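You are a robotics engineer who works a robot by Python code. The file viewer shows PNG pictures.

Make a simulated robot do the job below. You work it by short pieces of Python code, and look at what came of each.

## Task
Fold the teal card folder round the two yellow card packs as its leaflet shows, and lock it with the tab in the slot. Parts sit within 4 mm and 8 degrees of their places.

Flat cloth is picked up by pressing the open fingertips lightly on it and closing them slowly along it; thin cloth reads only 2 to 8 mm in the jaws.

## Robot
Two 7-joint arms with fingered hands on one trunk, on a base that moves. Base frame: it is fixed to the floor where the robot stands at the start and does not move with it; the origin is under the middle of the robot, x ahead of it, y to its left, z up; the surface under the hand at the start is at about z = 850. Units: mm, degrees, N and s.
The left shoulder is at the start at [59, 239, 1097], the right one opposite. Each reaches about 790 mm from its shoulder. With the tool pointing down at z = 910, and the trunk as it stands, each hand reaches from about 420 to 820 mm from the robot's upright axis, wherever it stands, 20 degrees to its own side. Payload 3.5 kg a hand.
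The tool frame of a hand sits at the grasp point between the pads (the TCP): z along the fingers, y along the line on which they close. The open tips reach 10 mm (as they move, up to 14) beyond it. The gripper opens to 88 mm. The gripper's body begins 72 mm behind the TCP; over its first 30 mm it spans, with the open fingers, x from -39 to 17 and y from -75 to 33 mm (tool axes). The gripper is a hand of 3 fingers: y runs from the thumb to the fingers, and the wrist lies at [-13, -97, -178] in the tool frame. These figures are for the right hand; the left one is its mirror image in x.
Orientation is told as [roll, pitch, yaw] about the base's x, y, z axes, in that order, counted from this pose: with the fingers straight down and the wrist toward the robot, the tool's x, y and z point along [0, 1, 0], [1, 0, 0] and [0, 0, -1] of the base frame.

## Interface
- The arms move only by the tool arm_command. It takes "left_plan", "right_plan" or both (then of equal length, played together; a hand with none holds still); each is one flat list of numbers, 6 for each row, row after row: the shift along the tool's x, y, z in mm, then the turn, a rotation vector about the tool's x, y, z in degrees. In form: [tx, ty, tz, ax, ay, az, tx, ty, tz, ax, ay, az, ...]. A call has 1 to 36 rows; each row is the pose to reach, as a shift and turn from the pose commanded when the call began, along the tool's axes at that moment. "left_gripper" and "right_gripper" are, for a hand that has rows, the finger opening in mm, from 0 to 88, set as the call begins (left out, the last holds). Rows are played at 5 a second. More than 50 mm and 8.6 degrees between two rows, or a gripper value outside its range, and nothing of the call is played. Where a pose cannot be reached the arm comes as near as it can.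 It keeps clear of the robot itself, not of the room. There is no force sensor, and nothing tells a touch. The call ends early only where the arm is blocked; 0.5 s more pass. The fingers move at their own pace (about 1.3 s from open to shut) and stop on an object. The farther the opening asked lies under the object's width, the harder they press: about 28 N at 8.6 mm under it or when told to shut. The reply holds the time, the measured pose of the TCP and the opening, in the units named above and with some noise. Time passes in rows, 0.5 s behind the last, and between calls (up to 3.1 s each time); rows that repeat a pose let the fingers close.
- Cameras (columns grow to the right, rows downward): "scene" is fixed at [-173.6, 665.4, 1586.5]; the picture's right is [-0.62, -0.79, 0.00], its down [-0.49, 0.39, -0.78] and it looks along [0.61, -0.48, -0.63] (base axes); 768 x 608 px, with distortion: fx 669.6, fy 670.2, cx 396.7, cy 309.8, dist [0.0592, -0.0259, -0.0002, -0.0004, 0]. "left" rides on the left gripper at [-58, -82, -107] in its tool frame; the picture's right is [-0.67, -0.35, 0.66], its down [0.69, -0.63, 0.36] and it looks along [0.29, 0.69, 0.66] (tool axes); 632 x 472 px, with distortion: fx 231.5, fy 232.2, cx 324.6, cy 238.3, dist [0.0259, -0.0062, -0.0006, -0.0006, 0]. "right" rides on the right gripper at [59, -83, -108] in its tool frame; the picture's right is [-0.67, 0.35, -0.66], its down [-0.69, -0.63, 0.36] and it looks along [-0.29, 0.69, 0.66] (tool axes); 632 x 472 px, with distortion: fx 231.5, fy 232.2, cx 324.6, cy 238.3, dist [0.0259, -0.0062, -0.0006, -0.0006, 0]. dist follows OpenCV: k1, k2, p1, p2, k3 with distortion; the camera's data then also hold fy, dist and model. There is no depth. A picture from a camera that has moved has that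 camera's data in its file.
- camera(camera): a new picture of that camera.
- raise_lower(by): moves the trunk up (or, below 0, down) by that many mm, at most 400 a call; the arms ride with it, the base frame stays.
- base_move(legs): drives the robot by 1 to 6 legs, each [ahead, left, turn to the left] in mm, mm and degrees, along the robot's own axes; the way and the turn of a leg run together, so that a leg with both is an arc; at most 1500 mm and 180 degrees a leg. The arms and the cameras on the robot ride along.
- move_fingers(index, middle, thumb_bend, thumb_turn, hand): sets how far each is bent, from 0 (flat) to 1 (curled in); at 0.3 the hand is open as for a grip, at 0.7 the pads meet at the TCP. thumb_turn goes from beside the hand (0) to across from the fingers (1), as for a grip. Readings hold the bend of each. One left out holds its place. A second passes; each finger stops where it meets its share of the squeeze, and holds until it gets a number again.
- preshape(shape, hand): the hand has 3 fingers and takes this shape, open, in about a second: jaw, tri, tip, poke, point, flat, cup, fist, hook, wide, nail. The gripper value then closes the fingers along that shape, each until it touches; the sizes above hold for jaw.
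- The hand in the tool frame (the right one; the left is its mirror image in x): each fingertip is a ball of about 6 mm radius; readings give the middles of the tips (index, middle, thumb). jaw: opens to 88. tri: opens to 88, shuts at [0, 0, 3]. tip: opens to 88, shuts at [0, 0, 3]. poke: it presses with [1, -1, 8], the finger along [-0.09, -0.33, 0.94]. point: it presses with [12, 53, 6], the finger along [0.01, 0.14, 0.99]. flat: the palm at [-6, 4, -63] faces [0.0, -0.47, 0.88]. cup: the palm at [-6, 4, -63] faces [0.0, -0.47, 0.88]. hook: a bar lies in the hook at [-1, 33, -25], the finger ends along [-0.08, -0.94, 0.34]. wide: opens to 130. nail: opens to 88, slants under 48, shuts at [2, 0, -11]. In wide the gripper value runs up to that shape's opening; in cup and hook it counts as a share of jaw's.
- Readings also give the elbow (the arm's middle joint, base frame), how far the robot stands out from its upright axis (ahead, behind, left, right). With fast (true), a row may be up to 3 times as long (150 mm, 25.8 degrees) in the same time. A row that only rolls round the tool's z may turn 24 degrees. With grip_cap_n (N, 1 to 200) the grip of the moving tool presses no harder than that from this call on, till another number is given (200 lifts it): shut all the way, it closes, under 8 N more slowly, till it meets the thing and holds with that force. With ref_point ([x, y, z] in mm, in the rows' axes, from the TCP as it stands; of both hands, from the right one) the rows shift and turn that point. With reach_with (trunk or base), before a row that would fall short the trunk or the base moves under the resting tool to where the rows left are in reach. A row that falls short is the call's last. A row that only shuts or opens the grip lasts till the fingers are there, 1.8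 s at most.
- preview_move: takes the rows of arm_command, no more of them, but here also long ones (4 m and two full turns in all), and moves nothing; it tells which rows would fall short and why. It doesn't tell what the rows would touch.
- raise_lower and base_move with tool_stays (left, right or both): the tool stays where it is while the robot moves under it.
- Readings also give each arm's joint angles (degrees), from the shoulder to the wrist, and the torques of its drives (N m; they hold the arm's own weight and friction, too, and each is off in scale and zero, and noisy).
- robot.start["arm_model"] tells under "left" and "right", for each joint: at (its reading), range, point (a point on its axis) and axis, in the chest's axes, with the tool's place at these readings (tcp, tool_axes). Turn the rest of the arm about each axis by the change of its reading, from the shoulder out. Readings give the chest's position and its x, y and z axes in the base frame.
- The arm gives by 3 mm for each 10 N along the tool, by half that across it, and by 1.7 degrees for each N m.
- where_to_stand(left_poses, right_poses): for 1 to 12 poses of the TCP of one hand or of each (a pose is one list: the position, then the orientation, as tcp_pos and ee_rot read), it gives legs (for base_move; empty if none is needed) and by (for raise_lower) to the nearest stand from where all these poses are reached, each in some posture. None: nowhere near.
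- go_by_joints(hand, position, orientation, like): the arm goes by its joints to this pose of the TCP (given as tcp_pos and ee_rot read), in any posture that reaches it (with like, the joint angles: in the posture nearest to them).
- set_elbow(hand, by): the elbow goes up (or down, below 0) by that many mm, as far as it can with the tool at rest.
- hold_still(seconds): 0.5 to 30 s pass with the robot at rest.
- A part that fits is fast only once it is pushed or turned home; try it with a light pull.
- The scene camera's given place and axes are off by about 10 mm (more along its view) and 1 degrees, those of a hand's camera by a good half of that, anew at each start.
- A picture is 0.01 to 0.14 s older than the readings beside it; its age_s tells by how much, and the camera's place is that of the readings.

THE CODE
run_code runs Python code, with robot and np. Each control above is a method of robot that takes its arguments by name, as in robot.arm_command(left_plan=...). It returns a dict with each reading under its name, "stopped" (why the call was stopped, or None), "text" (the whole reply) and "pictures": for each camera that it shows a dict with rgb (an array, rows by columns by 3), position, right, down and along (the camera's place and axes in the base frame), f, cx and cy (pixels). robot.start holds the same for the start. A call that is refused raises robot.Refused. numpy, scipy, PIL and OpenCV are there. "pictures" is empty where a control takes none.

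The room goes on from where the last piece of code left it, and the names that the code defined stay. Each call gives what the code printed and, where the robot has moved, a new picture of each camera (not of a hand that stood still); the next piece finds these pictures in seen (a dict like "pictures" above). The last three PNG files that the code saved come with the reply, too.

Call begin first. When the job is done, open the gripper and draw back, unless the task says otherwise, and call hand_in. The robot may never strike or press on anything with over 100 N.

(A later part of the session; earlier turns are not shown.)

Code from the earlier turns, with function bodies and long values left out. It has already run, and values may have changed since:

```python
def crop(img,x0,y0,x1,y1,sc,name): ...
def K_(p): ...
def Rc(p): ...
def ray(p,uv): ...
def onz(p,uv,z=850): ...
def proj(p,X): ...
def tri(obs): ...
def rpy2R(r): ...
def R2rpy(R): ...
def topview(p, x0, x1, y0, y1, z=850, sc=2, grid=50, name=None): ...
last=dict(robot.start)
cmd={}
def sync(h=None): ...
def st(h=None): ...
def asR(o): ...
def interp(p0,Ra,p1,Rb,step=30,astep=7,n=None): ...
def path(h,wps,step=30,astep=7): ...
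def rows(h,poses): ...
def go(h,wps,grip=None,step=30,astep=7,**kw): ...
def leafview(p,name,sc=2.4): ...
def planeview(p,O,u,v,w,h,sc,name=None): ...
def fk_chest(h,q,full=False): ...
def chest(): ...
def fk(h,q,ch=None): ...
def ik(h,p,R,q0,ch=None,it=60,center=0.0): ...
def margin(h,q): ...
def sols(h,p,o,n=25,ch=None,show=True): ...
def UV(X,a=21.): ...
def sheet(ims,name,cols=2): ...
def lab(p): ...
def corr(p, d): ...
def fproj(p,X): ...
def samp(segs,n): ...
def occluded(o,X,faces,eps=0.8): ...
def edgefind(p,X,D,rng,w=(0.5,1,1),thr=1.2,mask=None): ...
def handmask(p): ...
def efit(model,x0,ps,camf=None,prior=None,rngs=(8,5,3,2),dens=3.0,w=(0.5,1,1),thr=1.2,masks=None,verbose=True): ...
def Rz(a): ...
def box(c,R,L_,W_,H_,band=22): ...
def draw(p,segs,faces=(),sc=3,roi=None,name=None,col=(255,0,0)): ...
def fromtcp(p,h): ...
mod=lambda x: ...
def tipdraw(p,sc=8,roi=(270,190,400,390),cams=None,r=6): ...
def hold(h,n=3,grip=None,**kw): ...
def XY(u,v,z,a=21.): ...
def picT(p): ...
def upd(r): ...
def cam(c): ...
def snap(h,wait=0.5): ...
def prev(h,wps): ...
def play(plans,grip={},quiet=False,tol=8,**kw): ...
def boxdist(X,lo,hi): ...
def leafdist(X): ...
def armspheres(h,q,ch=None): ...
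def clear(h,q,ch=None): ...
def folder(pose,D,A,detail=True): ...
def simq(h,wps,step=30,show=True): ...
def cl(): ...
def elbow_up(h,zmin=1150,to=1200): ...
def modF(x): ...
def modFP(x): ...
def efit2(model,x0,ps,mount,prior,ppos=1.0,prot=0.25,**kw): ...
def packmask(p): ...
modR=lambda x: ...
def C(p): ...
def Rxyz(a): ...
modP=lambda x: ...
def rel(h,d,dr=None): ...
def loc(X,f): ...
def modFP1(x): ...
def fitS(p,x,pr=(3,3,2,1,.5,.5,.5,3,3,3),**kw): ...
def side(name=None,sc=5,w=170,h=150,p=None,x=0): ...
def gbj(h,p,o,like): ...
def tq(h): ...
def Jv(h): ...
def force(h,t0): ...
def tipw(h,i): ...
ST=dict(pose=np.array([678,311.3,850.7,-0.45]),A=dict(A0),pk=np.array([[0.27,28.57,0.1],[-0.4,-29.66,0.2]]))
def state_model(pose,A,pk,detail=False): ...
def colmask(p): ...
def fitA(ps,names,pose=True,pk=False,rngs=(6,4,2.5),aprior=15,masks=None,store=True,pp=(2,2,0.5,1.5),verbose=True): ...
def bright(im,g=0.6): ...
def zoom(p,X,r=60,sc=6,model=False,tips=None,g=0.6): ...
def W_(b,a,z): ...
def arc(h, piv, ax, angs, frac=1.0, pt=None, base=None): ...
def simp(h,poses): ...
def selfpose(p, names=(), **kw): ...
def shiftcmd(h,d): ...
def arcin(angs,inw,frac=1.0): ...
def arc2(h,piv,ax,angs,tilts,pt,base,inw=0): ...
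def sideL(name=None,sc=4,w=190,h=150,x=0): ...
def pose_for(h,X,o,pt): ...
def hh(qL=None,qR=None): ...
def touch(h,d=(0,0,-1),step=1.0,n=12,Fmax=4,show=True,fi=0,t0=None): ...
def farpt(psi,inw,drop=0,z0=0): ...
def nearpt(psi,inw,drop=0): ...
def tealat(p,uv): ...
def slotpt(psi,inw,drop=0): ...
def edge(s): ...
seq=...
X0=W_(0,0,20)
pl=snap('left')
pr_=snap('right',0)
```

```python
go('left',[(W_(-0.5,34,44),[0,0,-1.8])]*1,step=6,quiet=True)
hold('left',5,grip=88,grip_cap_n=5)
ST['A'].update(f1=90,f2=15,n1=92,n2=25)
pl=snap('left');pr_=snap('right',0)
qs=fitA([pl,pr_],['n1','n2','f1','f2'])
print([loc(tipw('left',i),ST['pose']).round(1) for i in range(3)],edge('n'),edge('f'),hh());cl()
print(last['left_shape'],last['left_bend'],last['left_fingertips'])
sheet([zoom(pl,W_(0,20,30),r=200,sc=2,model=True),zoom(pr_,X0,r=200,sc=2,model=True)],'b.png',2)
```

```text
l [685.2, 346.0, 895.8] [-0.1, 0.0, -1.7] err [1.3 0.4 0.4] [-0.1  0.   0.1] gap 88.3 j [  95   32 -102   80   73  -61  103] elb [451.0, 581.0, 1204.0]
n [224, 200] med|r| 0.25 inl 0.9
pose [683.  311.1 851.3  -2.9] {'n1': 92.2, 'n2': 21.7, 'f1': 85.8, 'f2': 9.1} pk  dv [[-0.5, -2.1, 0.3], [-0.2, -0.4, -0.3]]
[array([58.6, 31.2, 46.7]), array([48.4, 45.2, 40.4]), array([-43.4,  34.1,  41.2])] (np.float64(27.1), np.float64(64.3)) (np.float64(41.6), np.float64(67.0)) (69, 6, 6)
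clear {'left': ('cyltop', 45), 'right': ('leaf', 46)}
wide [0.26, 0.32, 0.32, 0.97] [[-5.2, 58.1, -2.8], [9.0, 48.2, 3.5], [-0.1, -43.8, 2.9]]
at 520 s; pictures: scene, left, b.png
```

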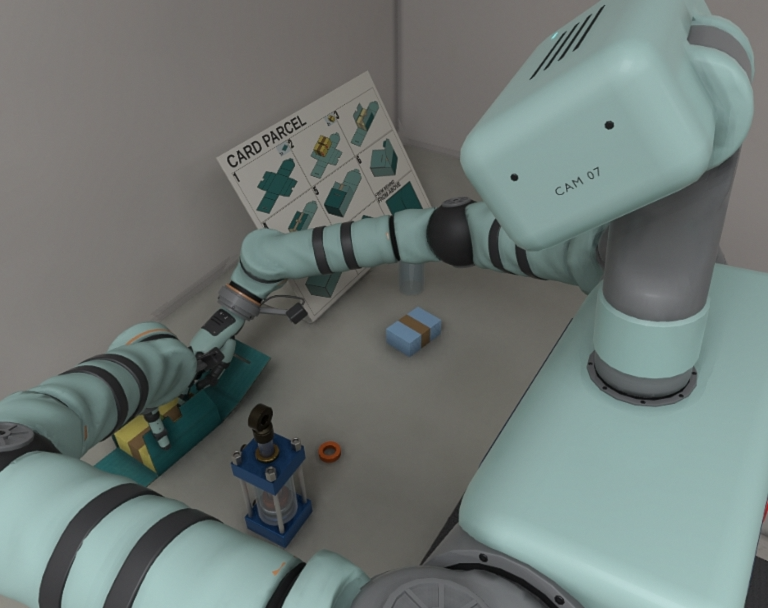

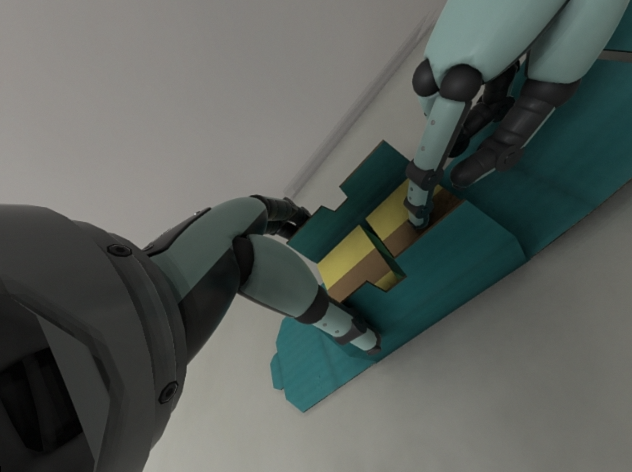

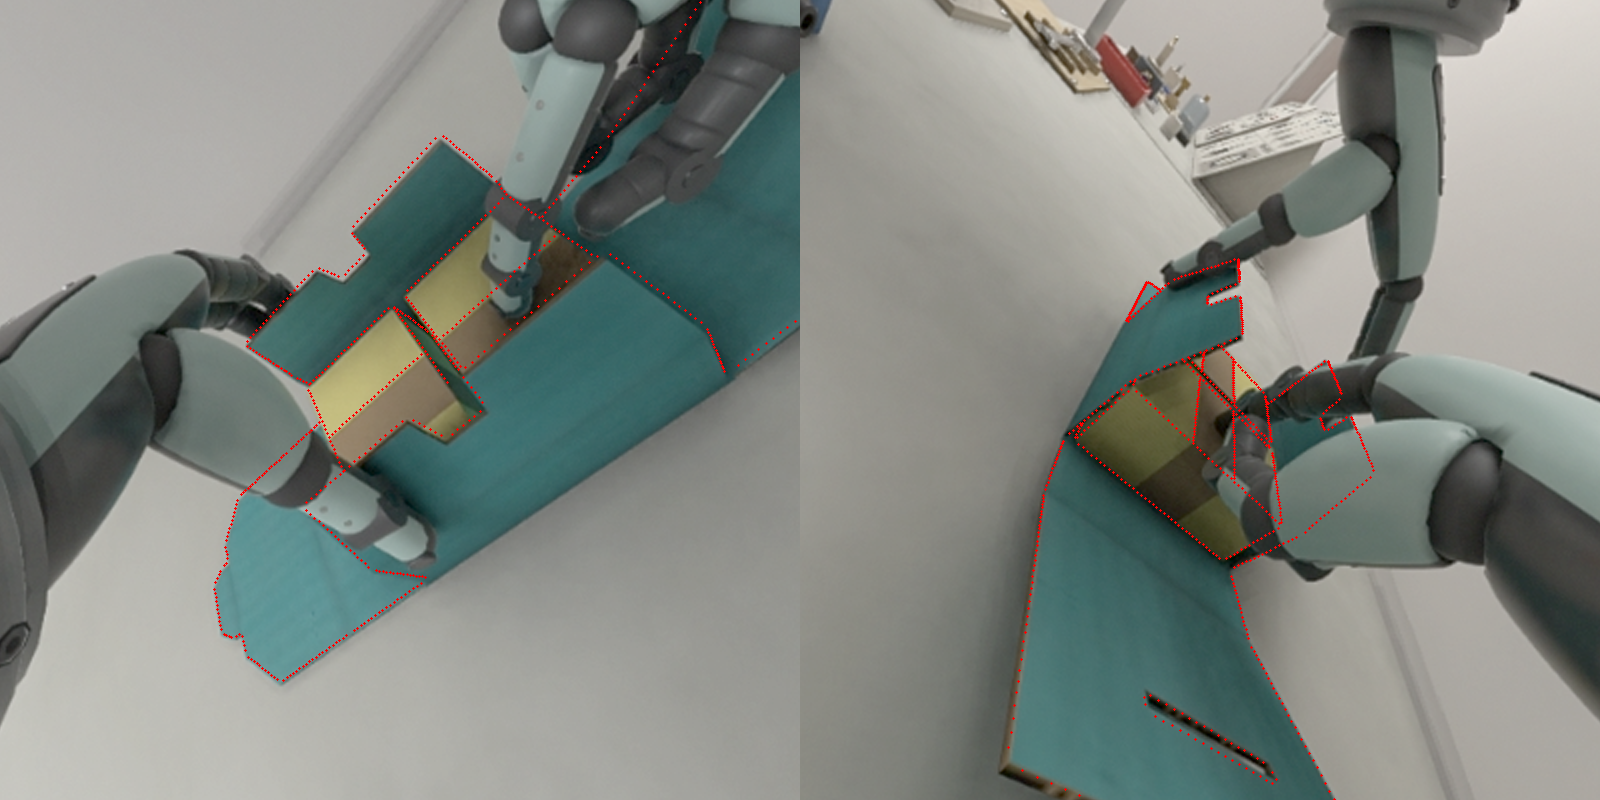

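```python
go('right',[rel('right',[0,0,8])],step=3,quiet=True)
go('right',[rel('right',[0,-10,60])],step=12)
go('left',[(W_(-1.5,37,54),[0,0,-2.9])],step=4,quiet=True)
hold('left',5,grip=64,grip_cap_n=10)
ST['A'].update(f1=92,f2=28,n1=92,n2=35)
pl=snap('left');pr_=snap('right',0)
qs=fitA([pl,pr_],['n1','n2','f1','f2'],rngs=(10,6,4,2.5))
print([loc(tipw('left',i),ST['pose']).round(1) for i in range(3)],edge('n'),edge('f'),hh());cl()
print(last['left_shape'],last['left_bend'],last['left_fingertips'])
sheet([zoom(pl,W_(0,20,30),r=200,sc=2,model=True),zoom(pr_,X0,r=200,sc=2,model=True)],'b.png',2)
```

```text
r [684.2, 218.9, 934.8] [-0.2, -15.2, 80.2] err [2.1 0.  0.2] [ 0.2 -0.2  0.1] gap 80.9 j [ 71  42 -64  63 141 -61 -50] elb [418.0, -54.0, 1125.0]
l [684.5, 350.3, 906.3] [0.0, 0.2, -2.8] err [1.1 2.2 1. ] [0.  0.2 0.1] gap 59.8 j [  96   33 -102   81   73  -60  102] elb [451.0, 587.0, 1212.0]
n [265, 327] med|r| 0.222 inl 0.87
pose [684.3 311.1 851.   -2.5] {'n1': 95.5, 'n2': 35.5, 'f1': 94.9, 'f2': 22.3} pk  dv [[-0.1, -0.7, -0.7], [-0.0, -1.0, 0.1]]
[array([42.9, 33.4, 51.2]), array([34.3, 48.5, 51.2]), array([-29.5,  39.6,  52.4])] (np.float64(16.5), np.float64(58.6)) (np.float64(23.7), np.float64(63.3)) (69, 5, 6)
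clear {'left': ('cyltop', 53), 'right': ('leaf', 71)}
wide [0.34, 0.42, 0.47, 1.0] [[-5.4, 44.5, 4.0], [9.6, 35.8, 4.0], [0.4, -28.0, 3.0]]
at 527 s; pictures: scene, right, left, b.png
```

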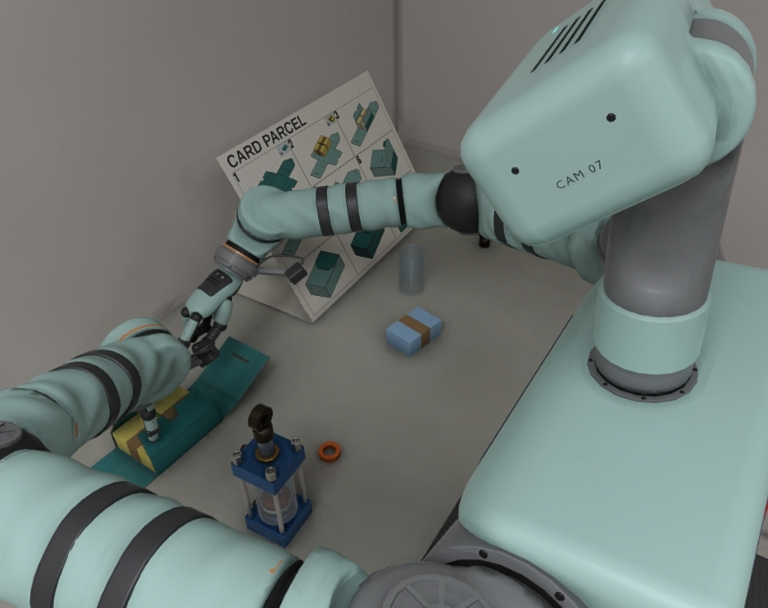

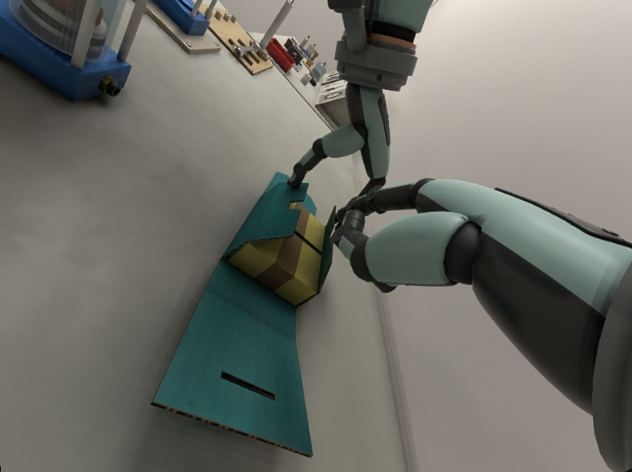

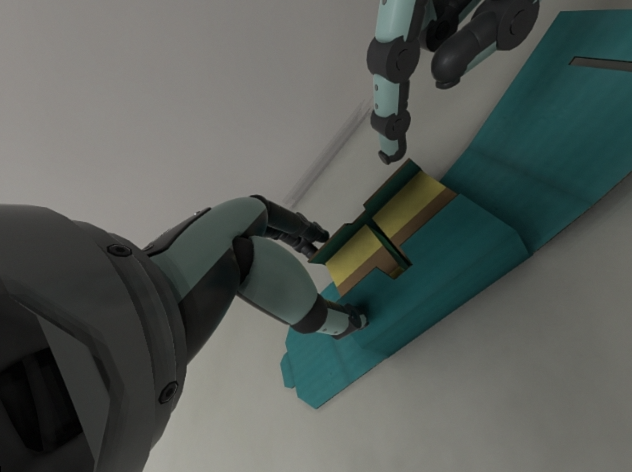

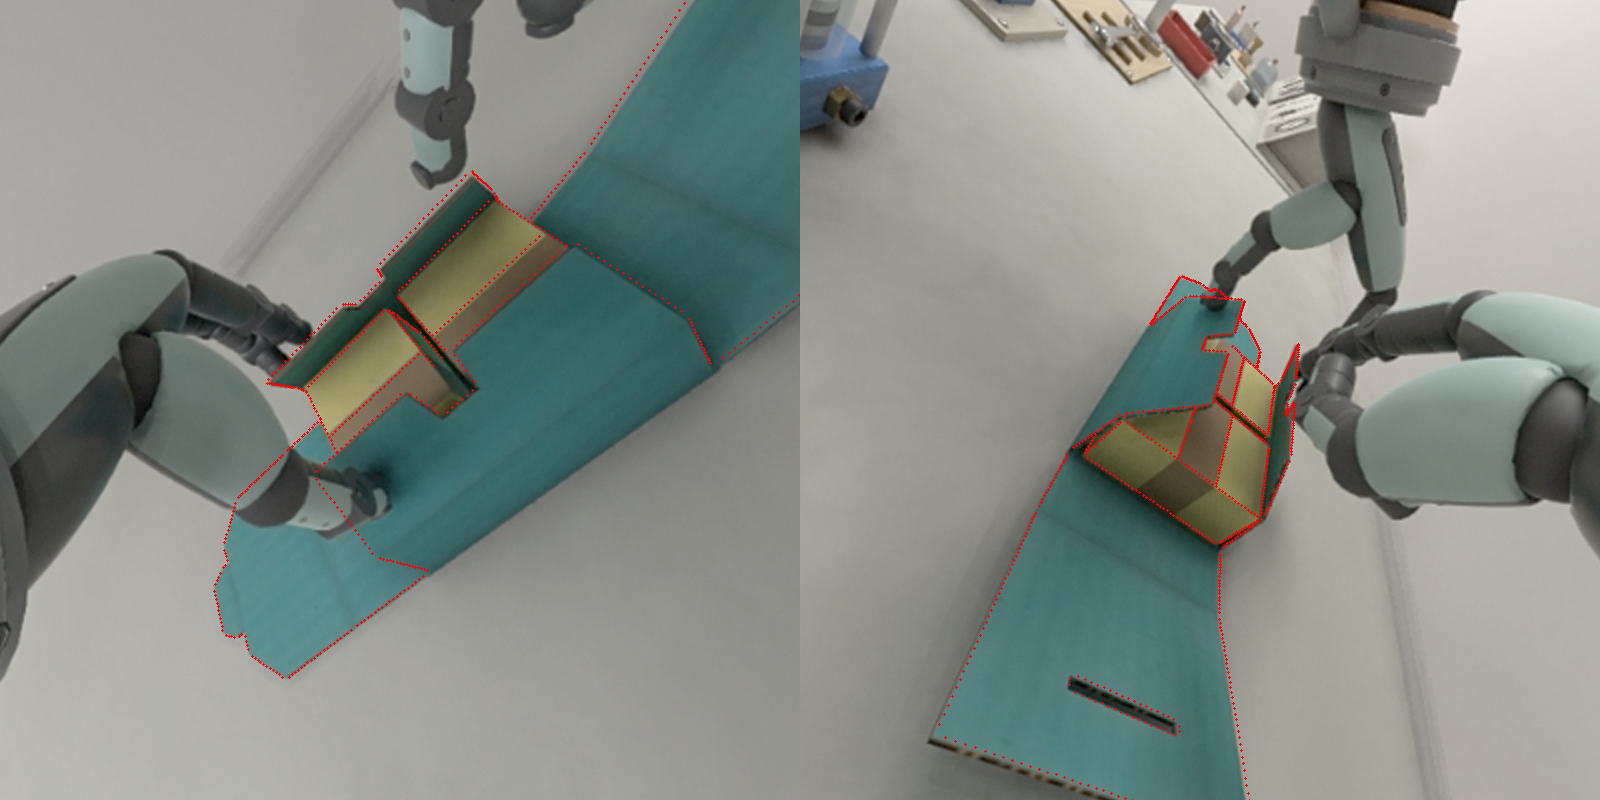

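```python
go('left',[(W_(-4,35,51),[0,0,-2.5])],step=3,quiet=True)
hold('left',4,grip=46)
ST['A'].update(f1=95,f2=48,n1=95,n2=52)
pl=snap('left');pr_=snap('right',0)
qs=fitA([pl,pr_],['n1','n2','f1','f2'],rngs=(10,6,4,2.5))
print([loc(tipw('left',i),ST['pose']).round(1) for i in range(3)],edge('n'),edge('f'),hh());cl()
print(last['left_shape'],last['left_bend'],last['left_fingertips'])
sheet([zoom(pl,W_(0,20,30),r=130,sc=3,model=True),zoom(pr_,X0,r=130,sc=3,model=True)],'b.png',2)
```

```text
l [682.2, 347.8, 904.1] [0.1, 0.1, -2.1] err [0.4 1.6 2.1] [0.1 0.1 0.4] gap 55.8 j [  95   32 -102   81   73  -61  103] elb [451.0, 584.0, 1212.0]
n [241, 343] med|r| 0.243 inl 0.88
pose [684.2 309.9 851.   -2.5] {'n1': 94.9, 'n2': 44.6, 'f1': 95.3, 'f2': 34.8} pk  dv [[0.2, -0.2, 0.3], [0.3, -1.0, -0.0]]
[array([35.7, 32.9, 46.9]), array([30.7, 46.6, 49.8]), array([-29.9,  37.7,  51. ])] (np.float64(13.4), np.float64(55.1)) (np.float64(17.1), np.float64(59.0)) (69, 5, 6)
clear {'left': ('cyltop', 48), 'right': ('leaf', 71)}
wide [0.37, 0.44, 0.5, 1.0] [[-4.8, 39.3, 6.0], [9.0, 34.3, 3.2], [0.5, -26.3, 2.1]]
at 530 s; pictures: scene, left, b.png
```

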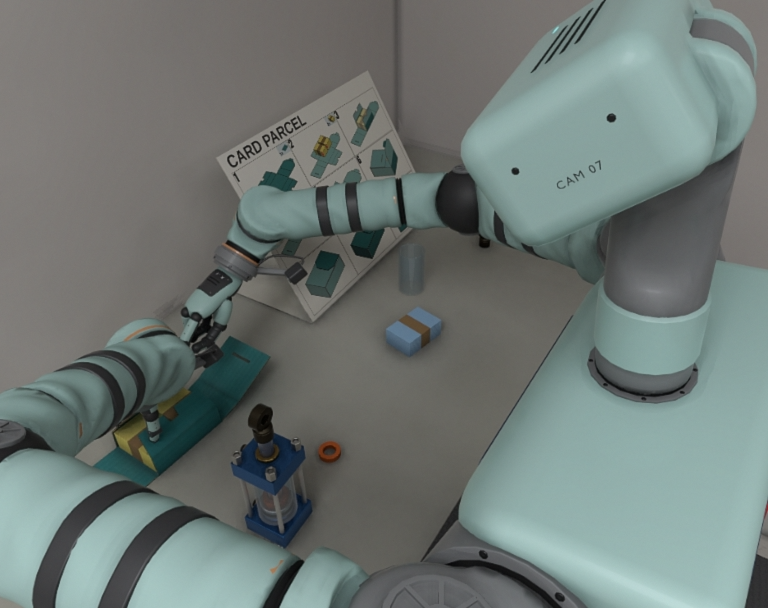

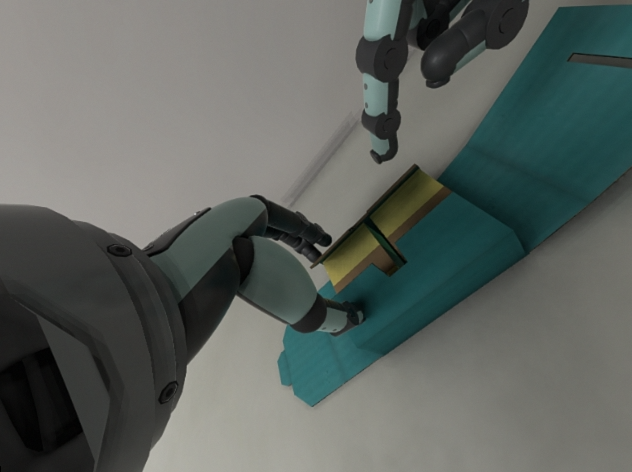

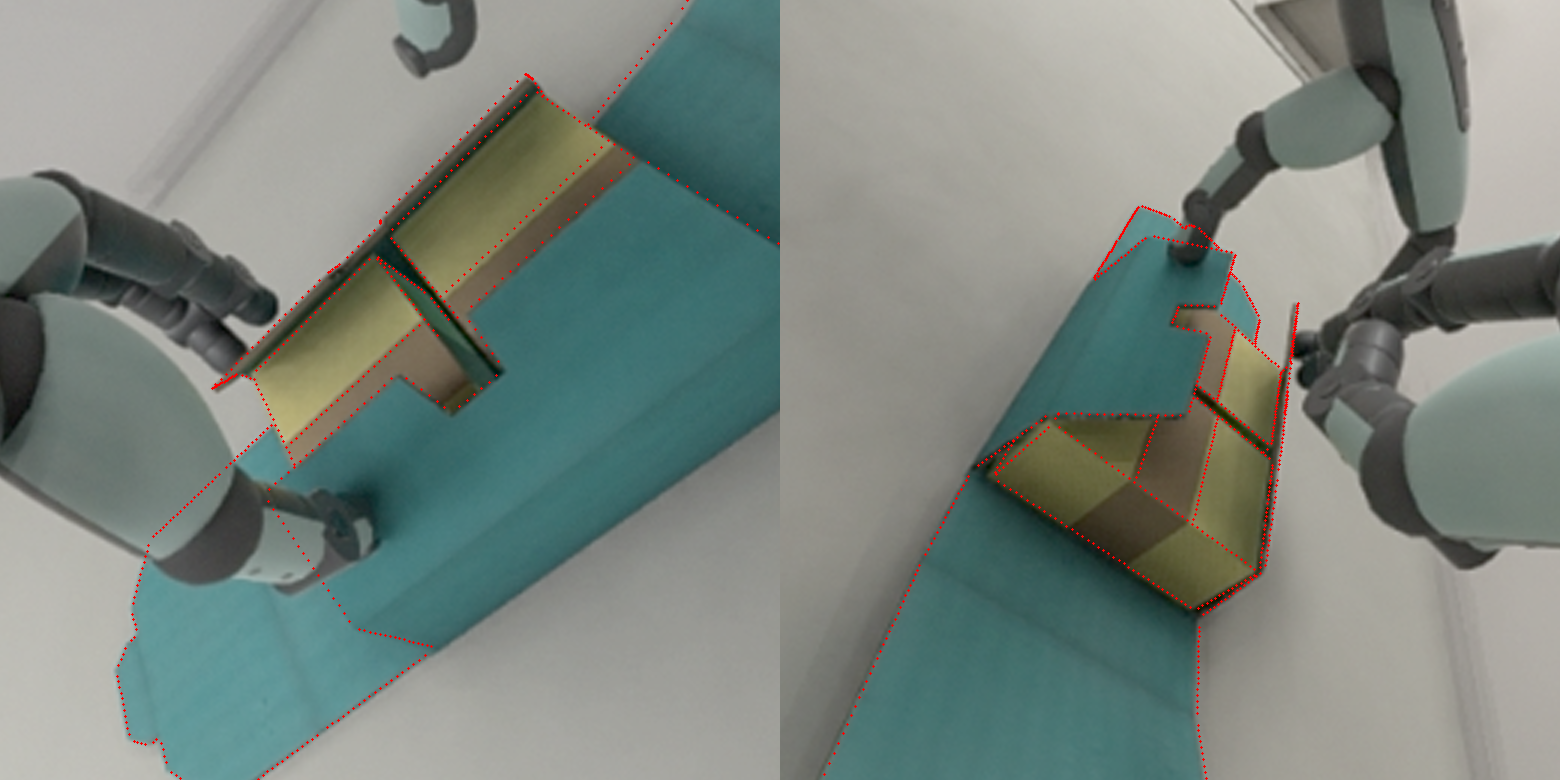

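```python
t0L=tq('left')
go('left',[(W_(-4,36,46),[0,0,-2.5])],step=1.5,grip=38,quiet=True)
hold('left',3)
ST['A'].update(f1=94,f2=60,n1=94,n2=65)
pl=snap('left');pr_=snap('right',0)
qs=fitA([pl,pr_],['n1','n2','f1','f2'],rngs=(10,6,4,2.5))
print([loc(tipw('left',i),ST['pose']).round(1) for i in range(3)],edge('n'),edge('f'),force('left',t0L).round(1))
print(last['left_shape'],last['left_bend'],last['left_fingertips'])
sheet([zoom(pl,W_(0,20,30),r=130,sc=3,model=True),zoom(pr_,X0,r=130,sc=3,model=True)],'b.png',2)
```

```text
l [682.7, 347.4, 898.9] [0.1, 0.0, -2.2] err [1.  1.4 1.9] [ 0.1 -0.   0.3] gap 52.6 j [  95   32 -102   81   72  -61  103] elb [452.0, 585.0, 1207.0]
n [240, 278] med|r| 0.284 inl 0.84
pose [685.1 309.7 850.9  -2.4] {'n1': 95.6, 'n2': 68.4, 'f1': 94.2, 'f2': 61.3} pk  dv [[2.3, 0.0, -0.9], [1.1, -0.2, 0.2]]
[array([33.8, 32.1, 42.9]), array([27.7, 47.5, 44.3]), array([-28. ,  37.2,  46.4])] (np.float64(6.0), np.float64(42.2)) (np.float64(8.6), np.float64(47.1)) [-0.5 -0.3  3. ]
wide [0.39, 0.47, 0.51, 1.0] [[-5.6, 37.9, 4.9], [9.8, 31.9, 3.5], [-0.3, -23.9, 1.4]]
at 533 s; pictures: scene, left, b.png
```

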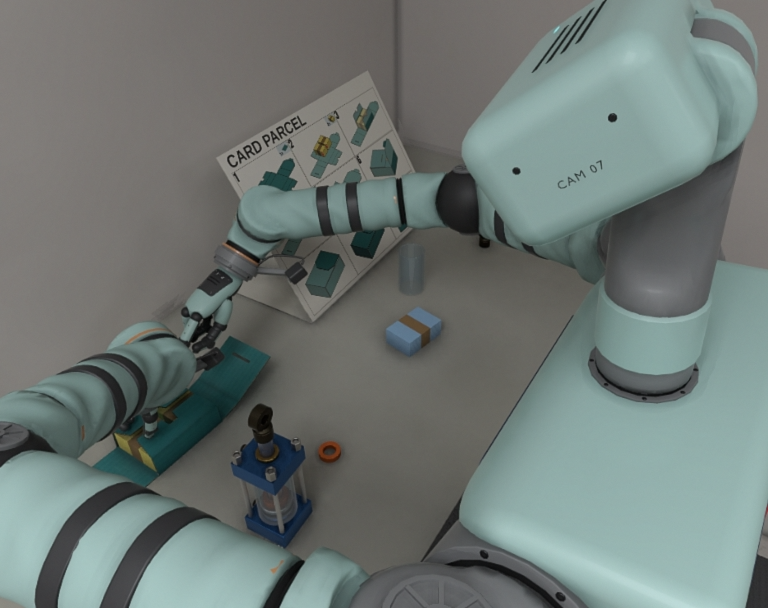

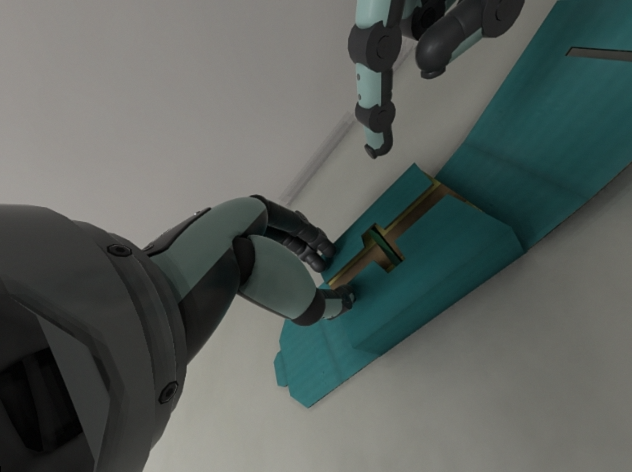

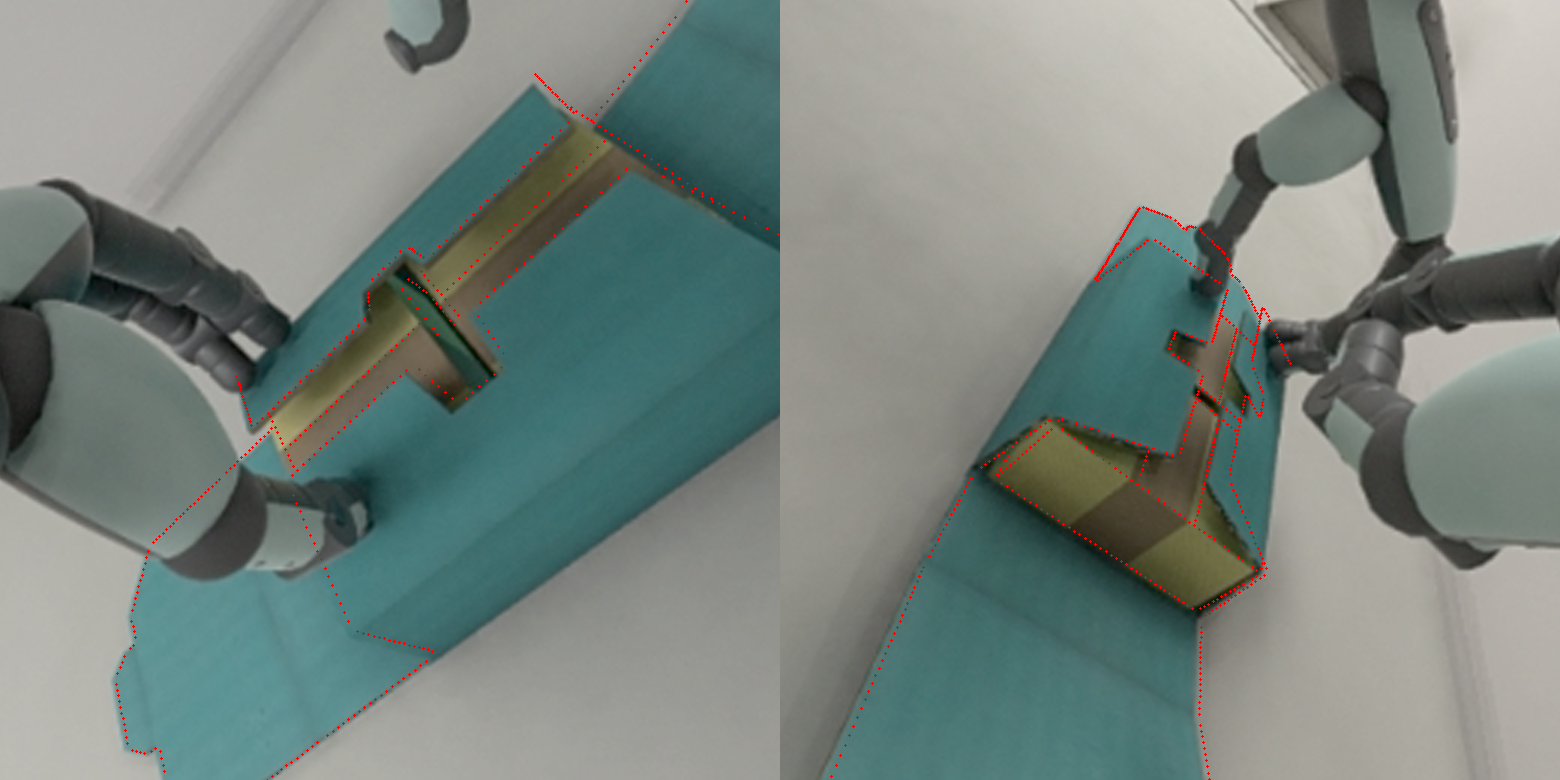

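```python
go('left',[rel('left',[0,0,-3])],step=1.0,quiet=True)
hold('left',2)
ST['A'].update(f1=95,f2=80,n1=95,n2=80)
pl=snap('left');pr_=snap('right',0)
qs=fitA([pl,pr_],['n1','n2','f1','f2'],rngs=(6,4,2.5))
print([loc(tipw('left',i),ST['pose']).round(1) for i in range(3)],edge('n'),edge('f'),force('left',t0L).round(1))
print(last['left_shape'],last['left_bend'],last['left_fingertips'])
sheet([zoom(pl,W_(0,10,30),r=100,sc=4,model=True),zoom(pr_,X0,r=100,sc=4,model=True),zoom(pl,W_(0,10,30),r=100,sc=4),zoom(pr_,X0,r=100,sc=4)],'b.png',2)
```

```text
l [682.2, 346.5, 896.1] [0.1, 0.2, -2.2] err [0.5 0.5 2.1] [0.1 0.2 0.3] gap 39.1 j [  94   32 -102   81   72  -61  103] elb [449.0, 579.0, 1205.0]
n [213, 294] med|r| 0.188 inl 0.9
pose [684.5 310.1 850.8  -2.3] {'n1': 95.0, 'n2': 75.7, 'f1': 95.2, 'f2': 78.8} pk  dv [[0.8, -0.6, -0.2], [0.3, -0.4, 0.5]]
[array([26.6, 31.4, 43.2]), array([19.7, 45. , 41.9]), array([-24.8,  35.9,  43.2])] (np.float64(5.5), np.float64(38.4)) (np.float64(5.2), np.float64(36.4)) [-1.1 -1.3  1.5]
wide [0.47, 0.55, 0.56, 1.0] [[-4.9, 30.4, 2.0], [8.7, 23.5, 3.3], [-0.3, -21.0, 2.1]]
at 536 s; pictures: scene, left, b.png
```

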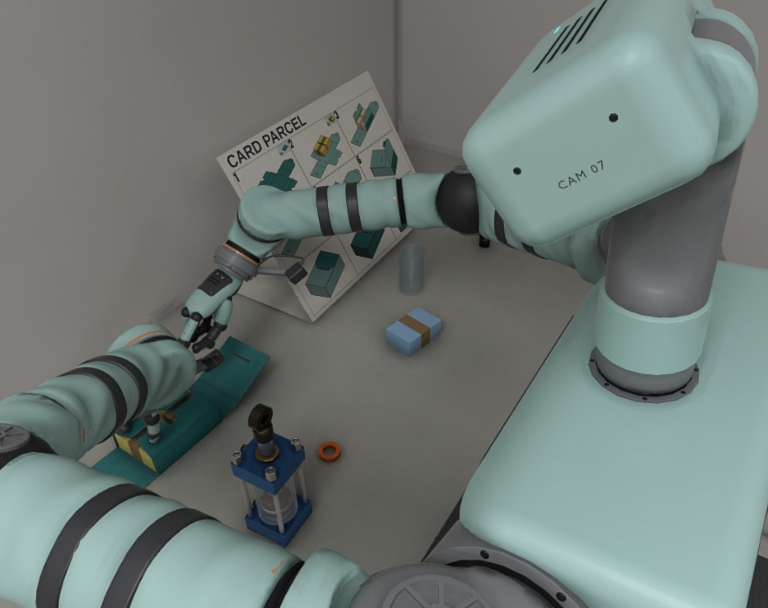

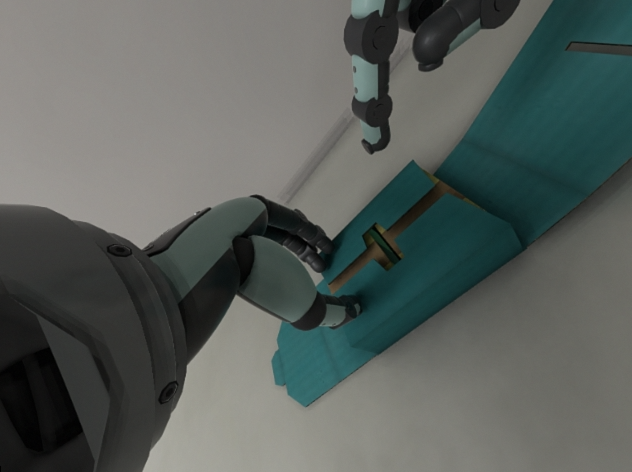

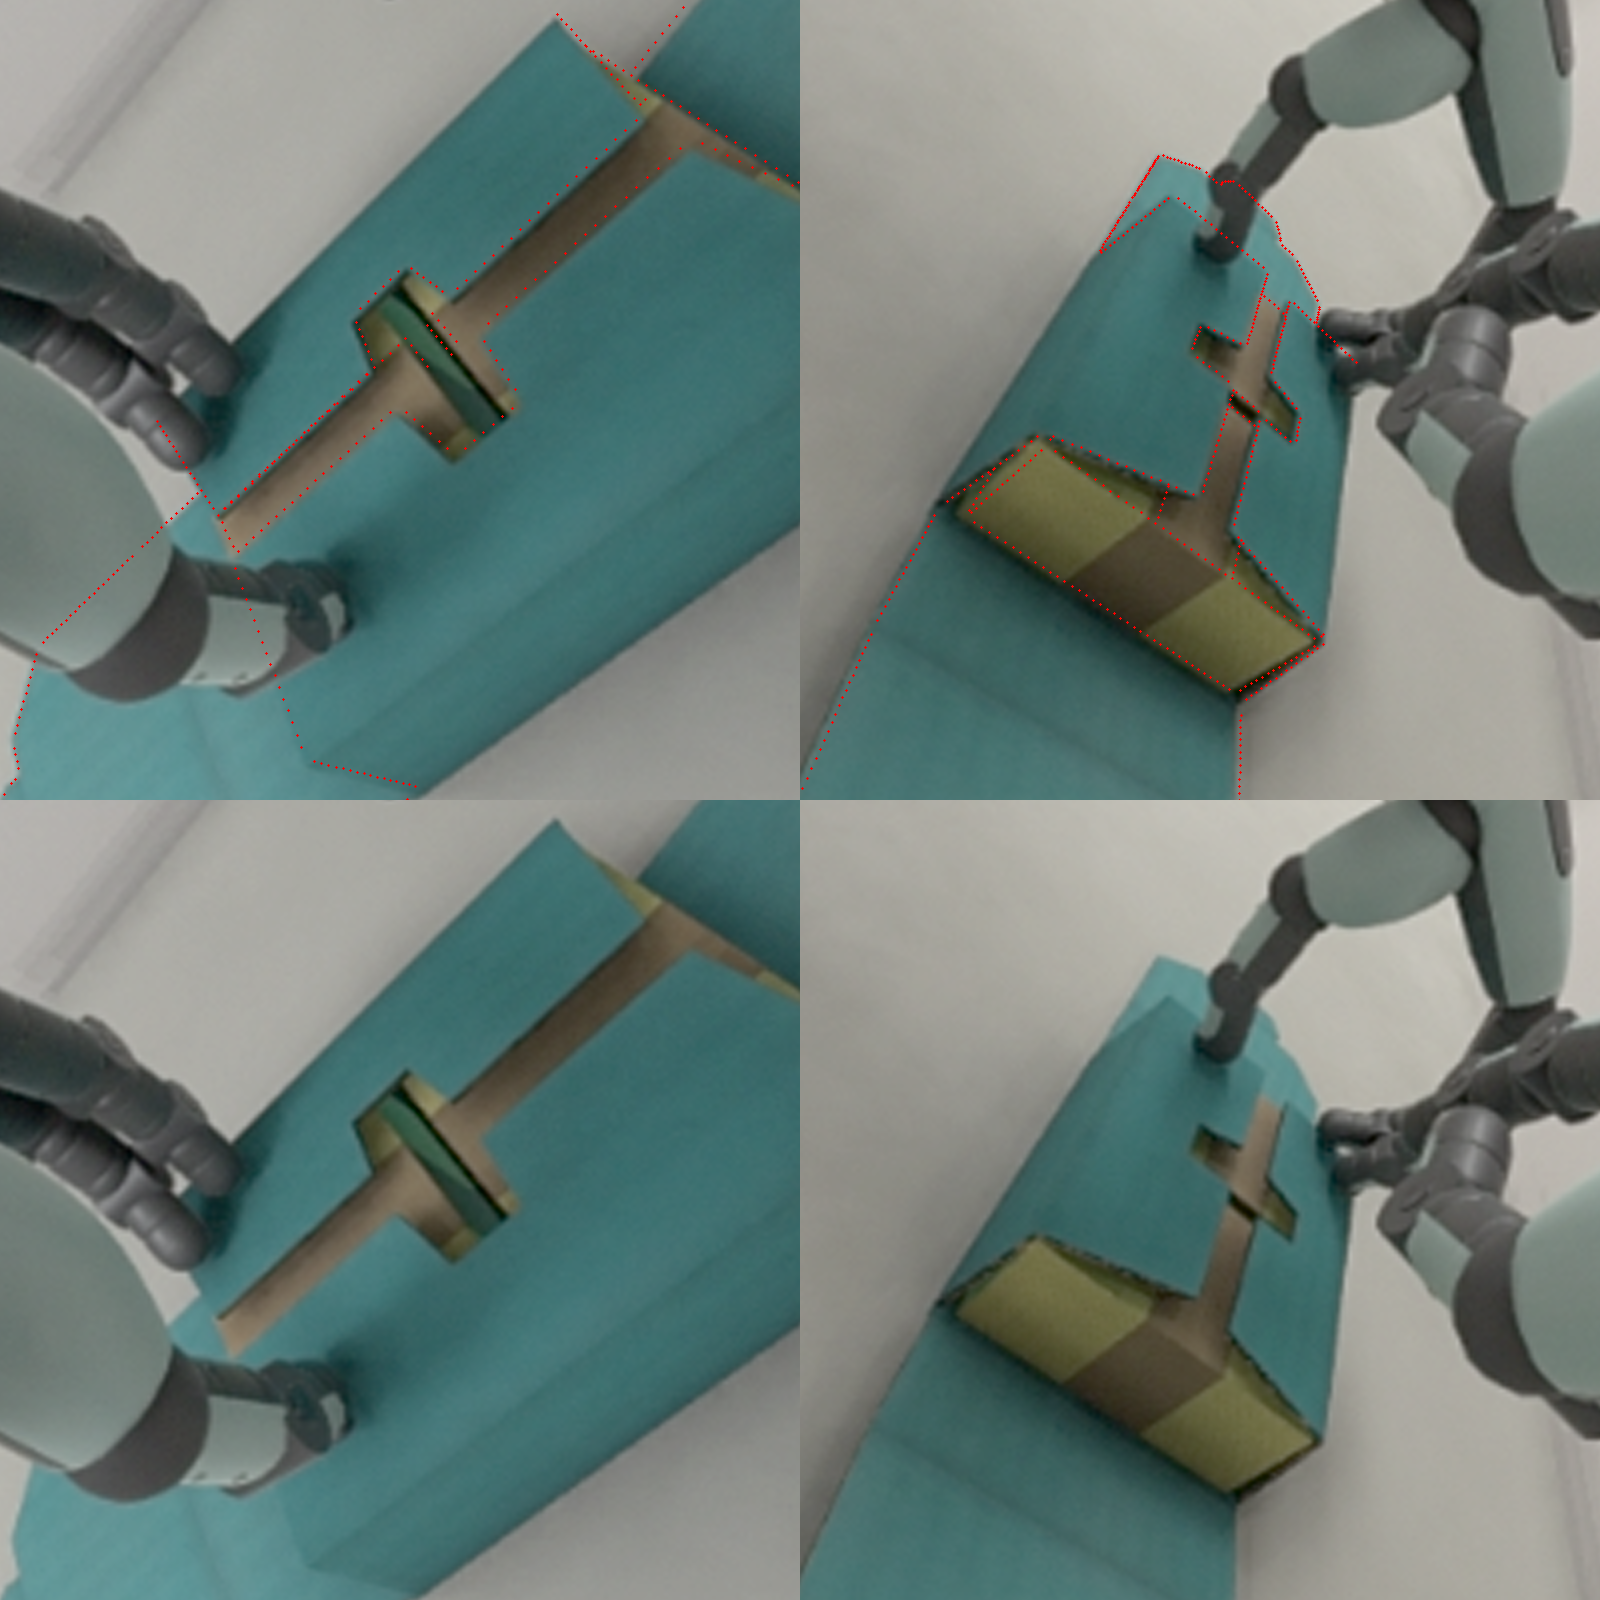

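```python
for k in range(8):
    go('left',[rel('left',[0,0,-1])],quiet=True);hold('left',1,quiet=True)
    F=force('left',t0L)
    print(loc(cmd['left'][0],ST['pose']).round(1),[loc(tipw('left',i),ST['pose']).round(1).tolist() for i in range(3)],F.round(1))
    if F[2]>7: break
ST['A'].update(f1=95,f2=87,n1=95,n2=87)
pl=snap('left');pr_=snap('right',0)
qs=fitA([pl,pr_],['n1','n2','f1','f2','k1','k2'],pk=True,rngs=(6,4,2.5))
print(last['left_shape'],last['left_bend'],last['left_fingertips'])
sheet([zoom(pl,W_(0,10,30),r=100,sc=4,model=True),zoom(pr_,X0,r=100,sc=4,model=True)],'b.png',2)
```

```text
[-4.3 35.8 42.2] [[25.7, 32.1, 42.0], [19.1, 45.8, 41.1], [-22.0, 36.7, 43.2]] [-0.4 -1.2  1.2]
[-4.3 35.8 41.2] [[25.4, 31.6, 40.5], [18.0, 46.6, 41.1], [-23.5, 37.0, 40.8]] [ 1.  -1.9  0.4]
[-4.3 35.8 40.2] [[25.6, 30.5, 40.3], [17.6, 45.0, 40.0], [-21.3, 35.5, 42.2]] [ 0.7 -1.4  2.8]
[-4.3 35.8 39.2] [[26.9, 30.8, 40.4], [20.3, 44.7, 40.4], [-27.8, 35.5, 40.7]] [-0.1 -1.1  4.7]
[-4.3 35.8 38.2] [[26.6, 30.8, 39.1], [20.2, 45.0, 40.3], [-23.6, 34.9, 41.2]] [-1.2 -1.4  7.1]
n [220, 302] med|r| 0.162 inl 0.89
pose [685.2 310.9 850.9  -2.4] {'n1': 84.5, 'n2': 97.1, 'f1': 93.2, 'f2': 91.6, 'k1': 12.8, 'k2': 11.4} pk [  0.7  28.   -3.5  -0.7 -29.4  -0.1] dv [[0.5, -0.2, 0.3], [-0.1, -0.5, -0.1]]
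wide [0.48, 0.54, 0.54, 1.0] [[-4.9, 31.2, 3.0], [8.6, 23.8, 3.2], [0.2, -21.4, 2.6]]
at 546 s; pictures: scene, b.png
```

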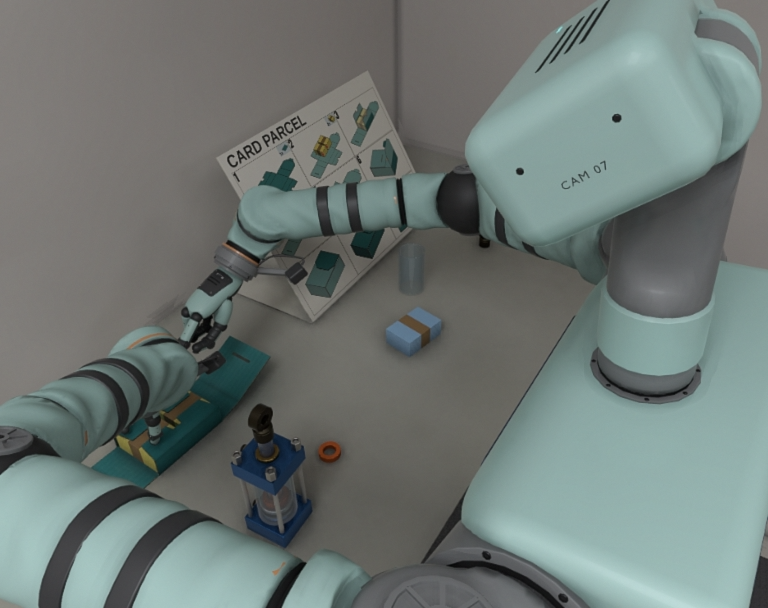

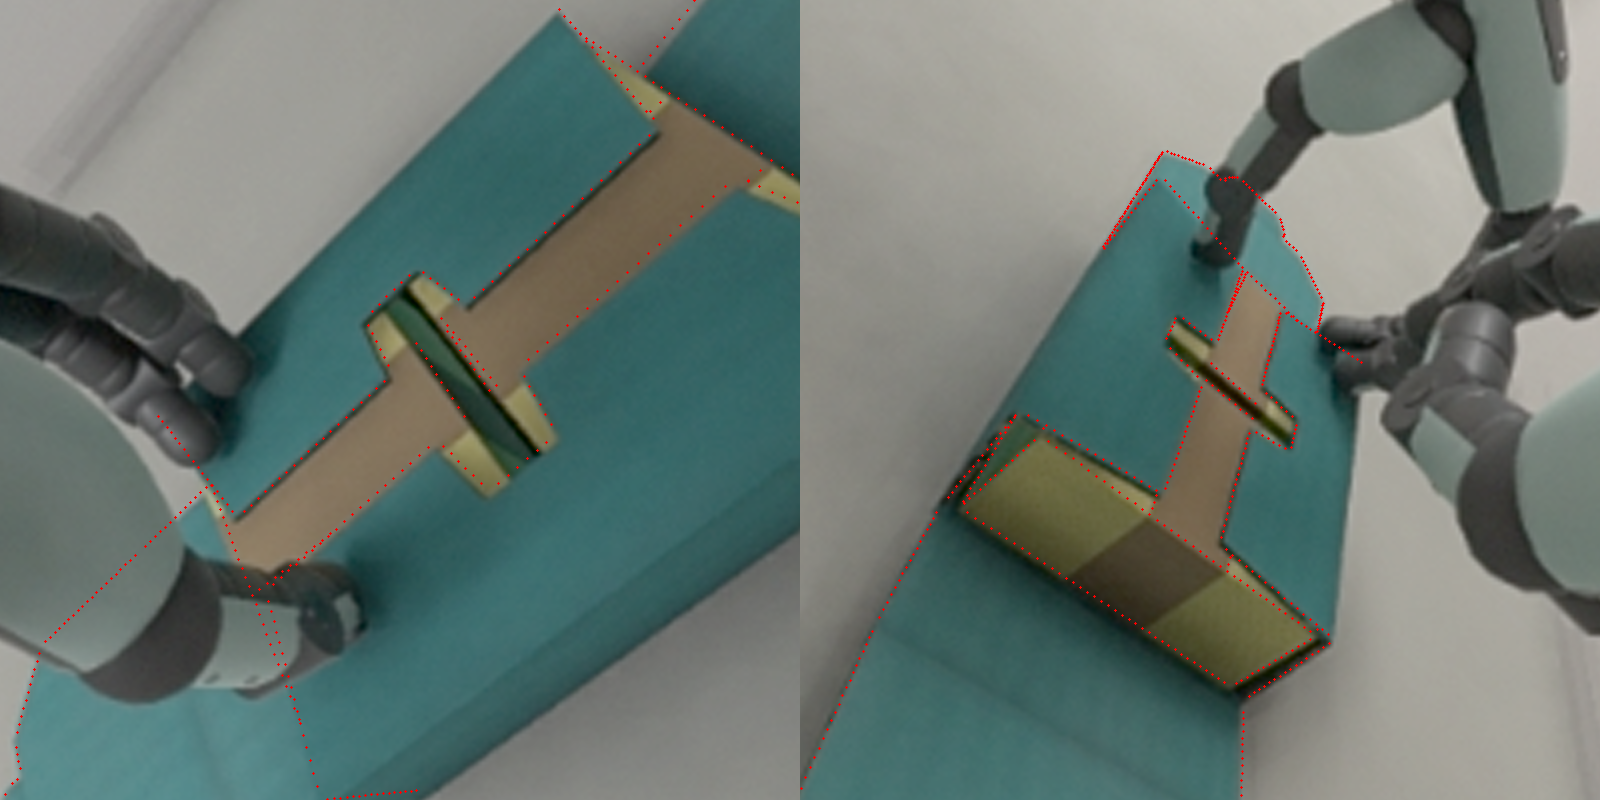

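```python
hold('left',4,grip=32)
pl=snap('left');pr_=snap('right',0)
qs=fitA([pl,pr_],['n1','n2','f1','f2','k1','k2'],pk=False,rngs=(6,4,2.5))
print(last['left_shape'],last['left_bend'],last['left_fingertips'],force('left',t0L).round(1))
sheet([zoom(pl,W_(0,10,30),r=100,sc=4,model=True),zoom(pr_,X0,r=100,sc=4,model=True)],'b.png',2)
```

```text
l [683.2, 346.1, 893.5] [-0.3, -0.4, -2.4] err [1.5 0.1 4.5] [-0.3 -0.4  0.1] gap 33.1 j [  94   32 -102   80   71  -60  104] elb [448.0, 585.0, 1205.0]
n [208, 310] med|r| 0.215 inl 0.84
pose [684.7 311.2 850.8  -2.3] {'n1': 83.1, 'n2': 96.9, 'f1': 98.7, 'f2': 85.6, 'k1': 12.8, 'k2': 11.4} pk  dv [[0.0, -0.5, 1.2], [-0.1, -0.6, -0.2]]
wide [0.51, 0.59, 0.6, 1.0] [[-4.7, 26.7, 3.6], [9.5, 18.5, 3.0], [-0.8, -12.4, -0.1]] [ 3.  -2.5  5.1]
at 549 s; pictures: scene, left, b.png
```

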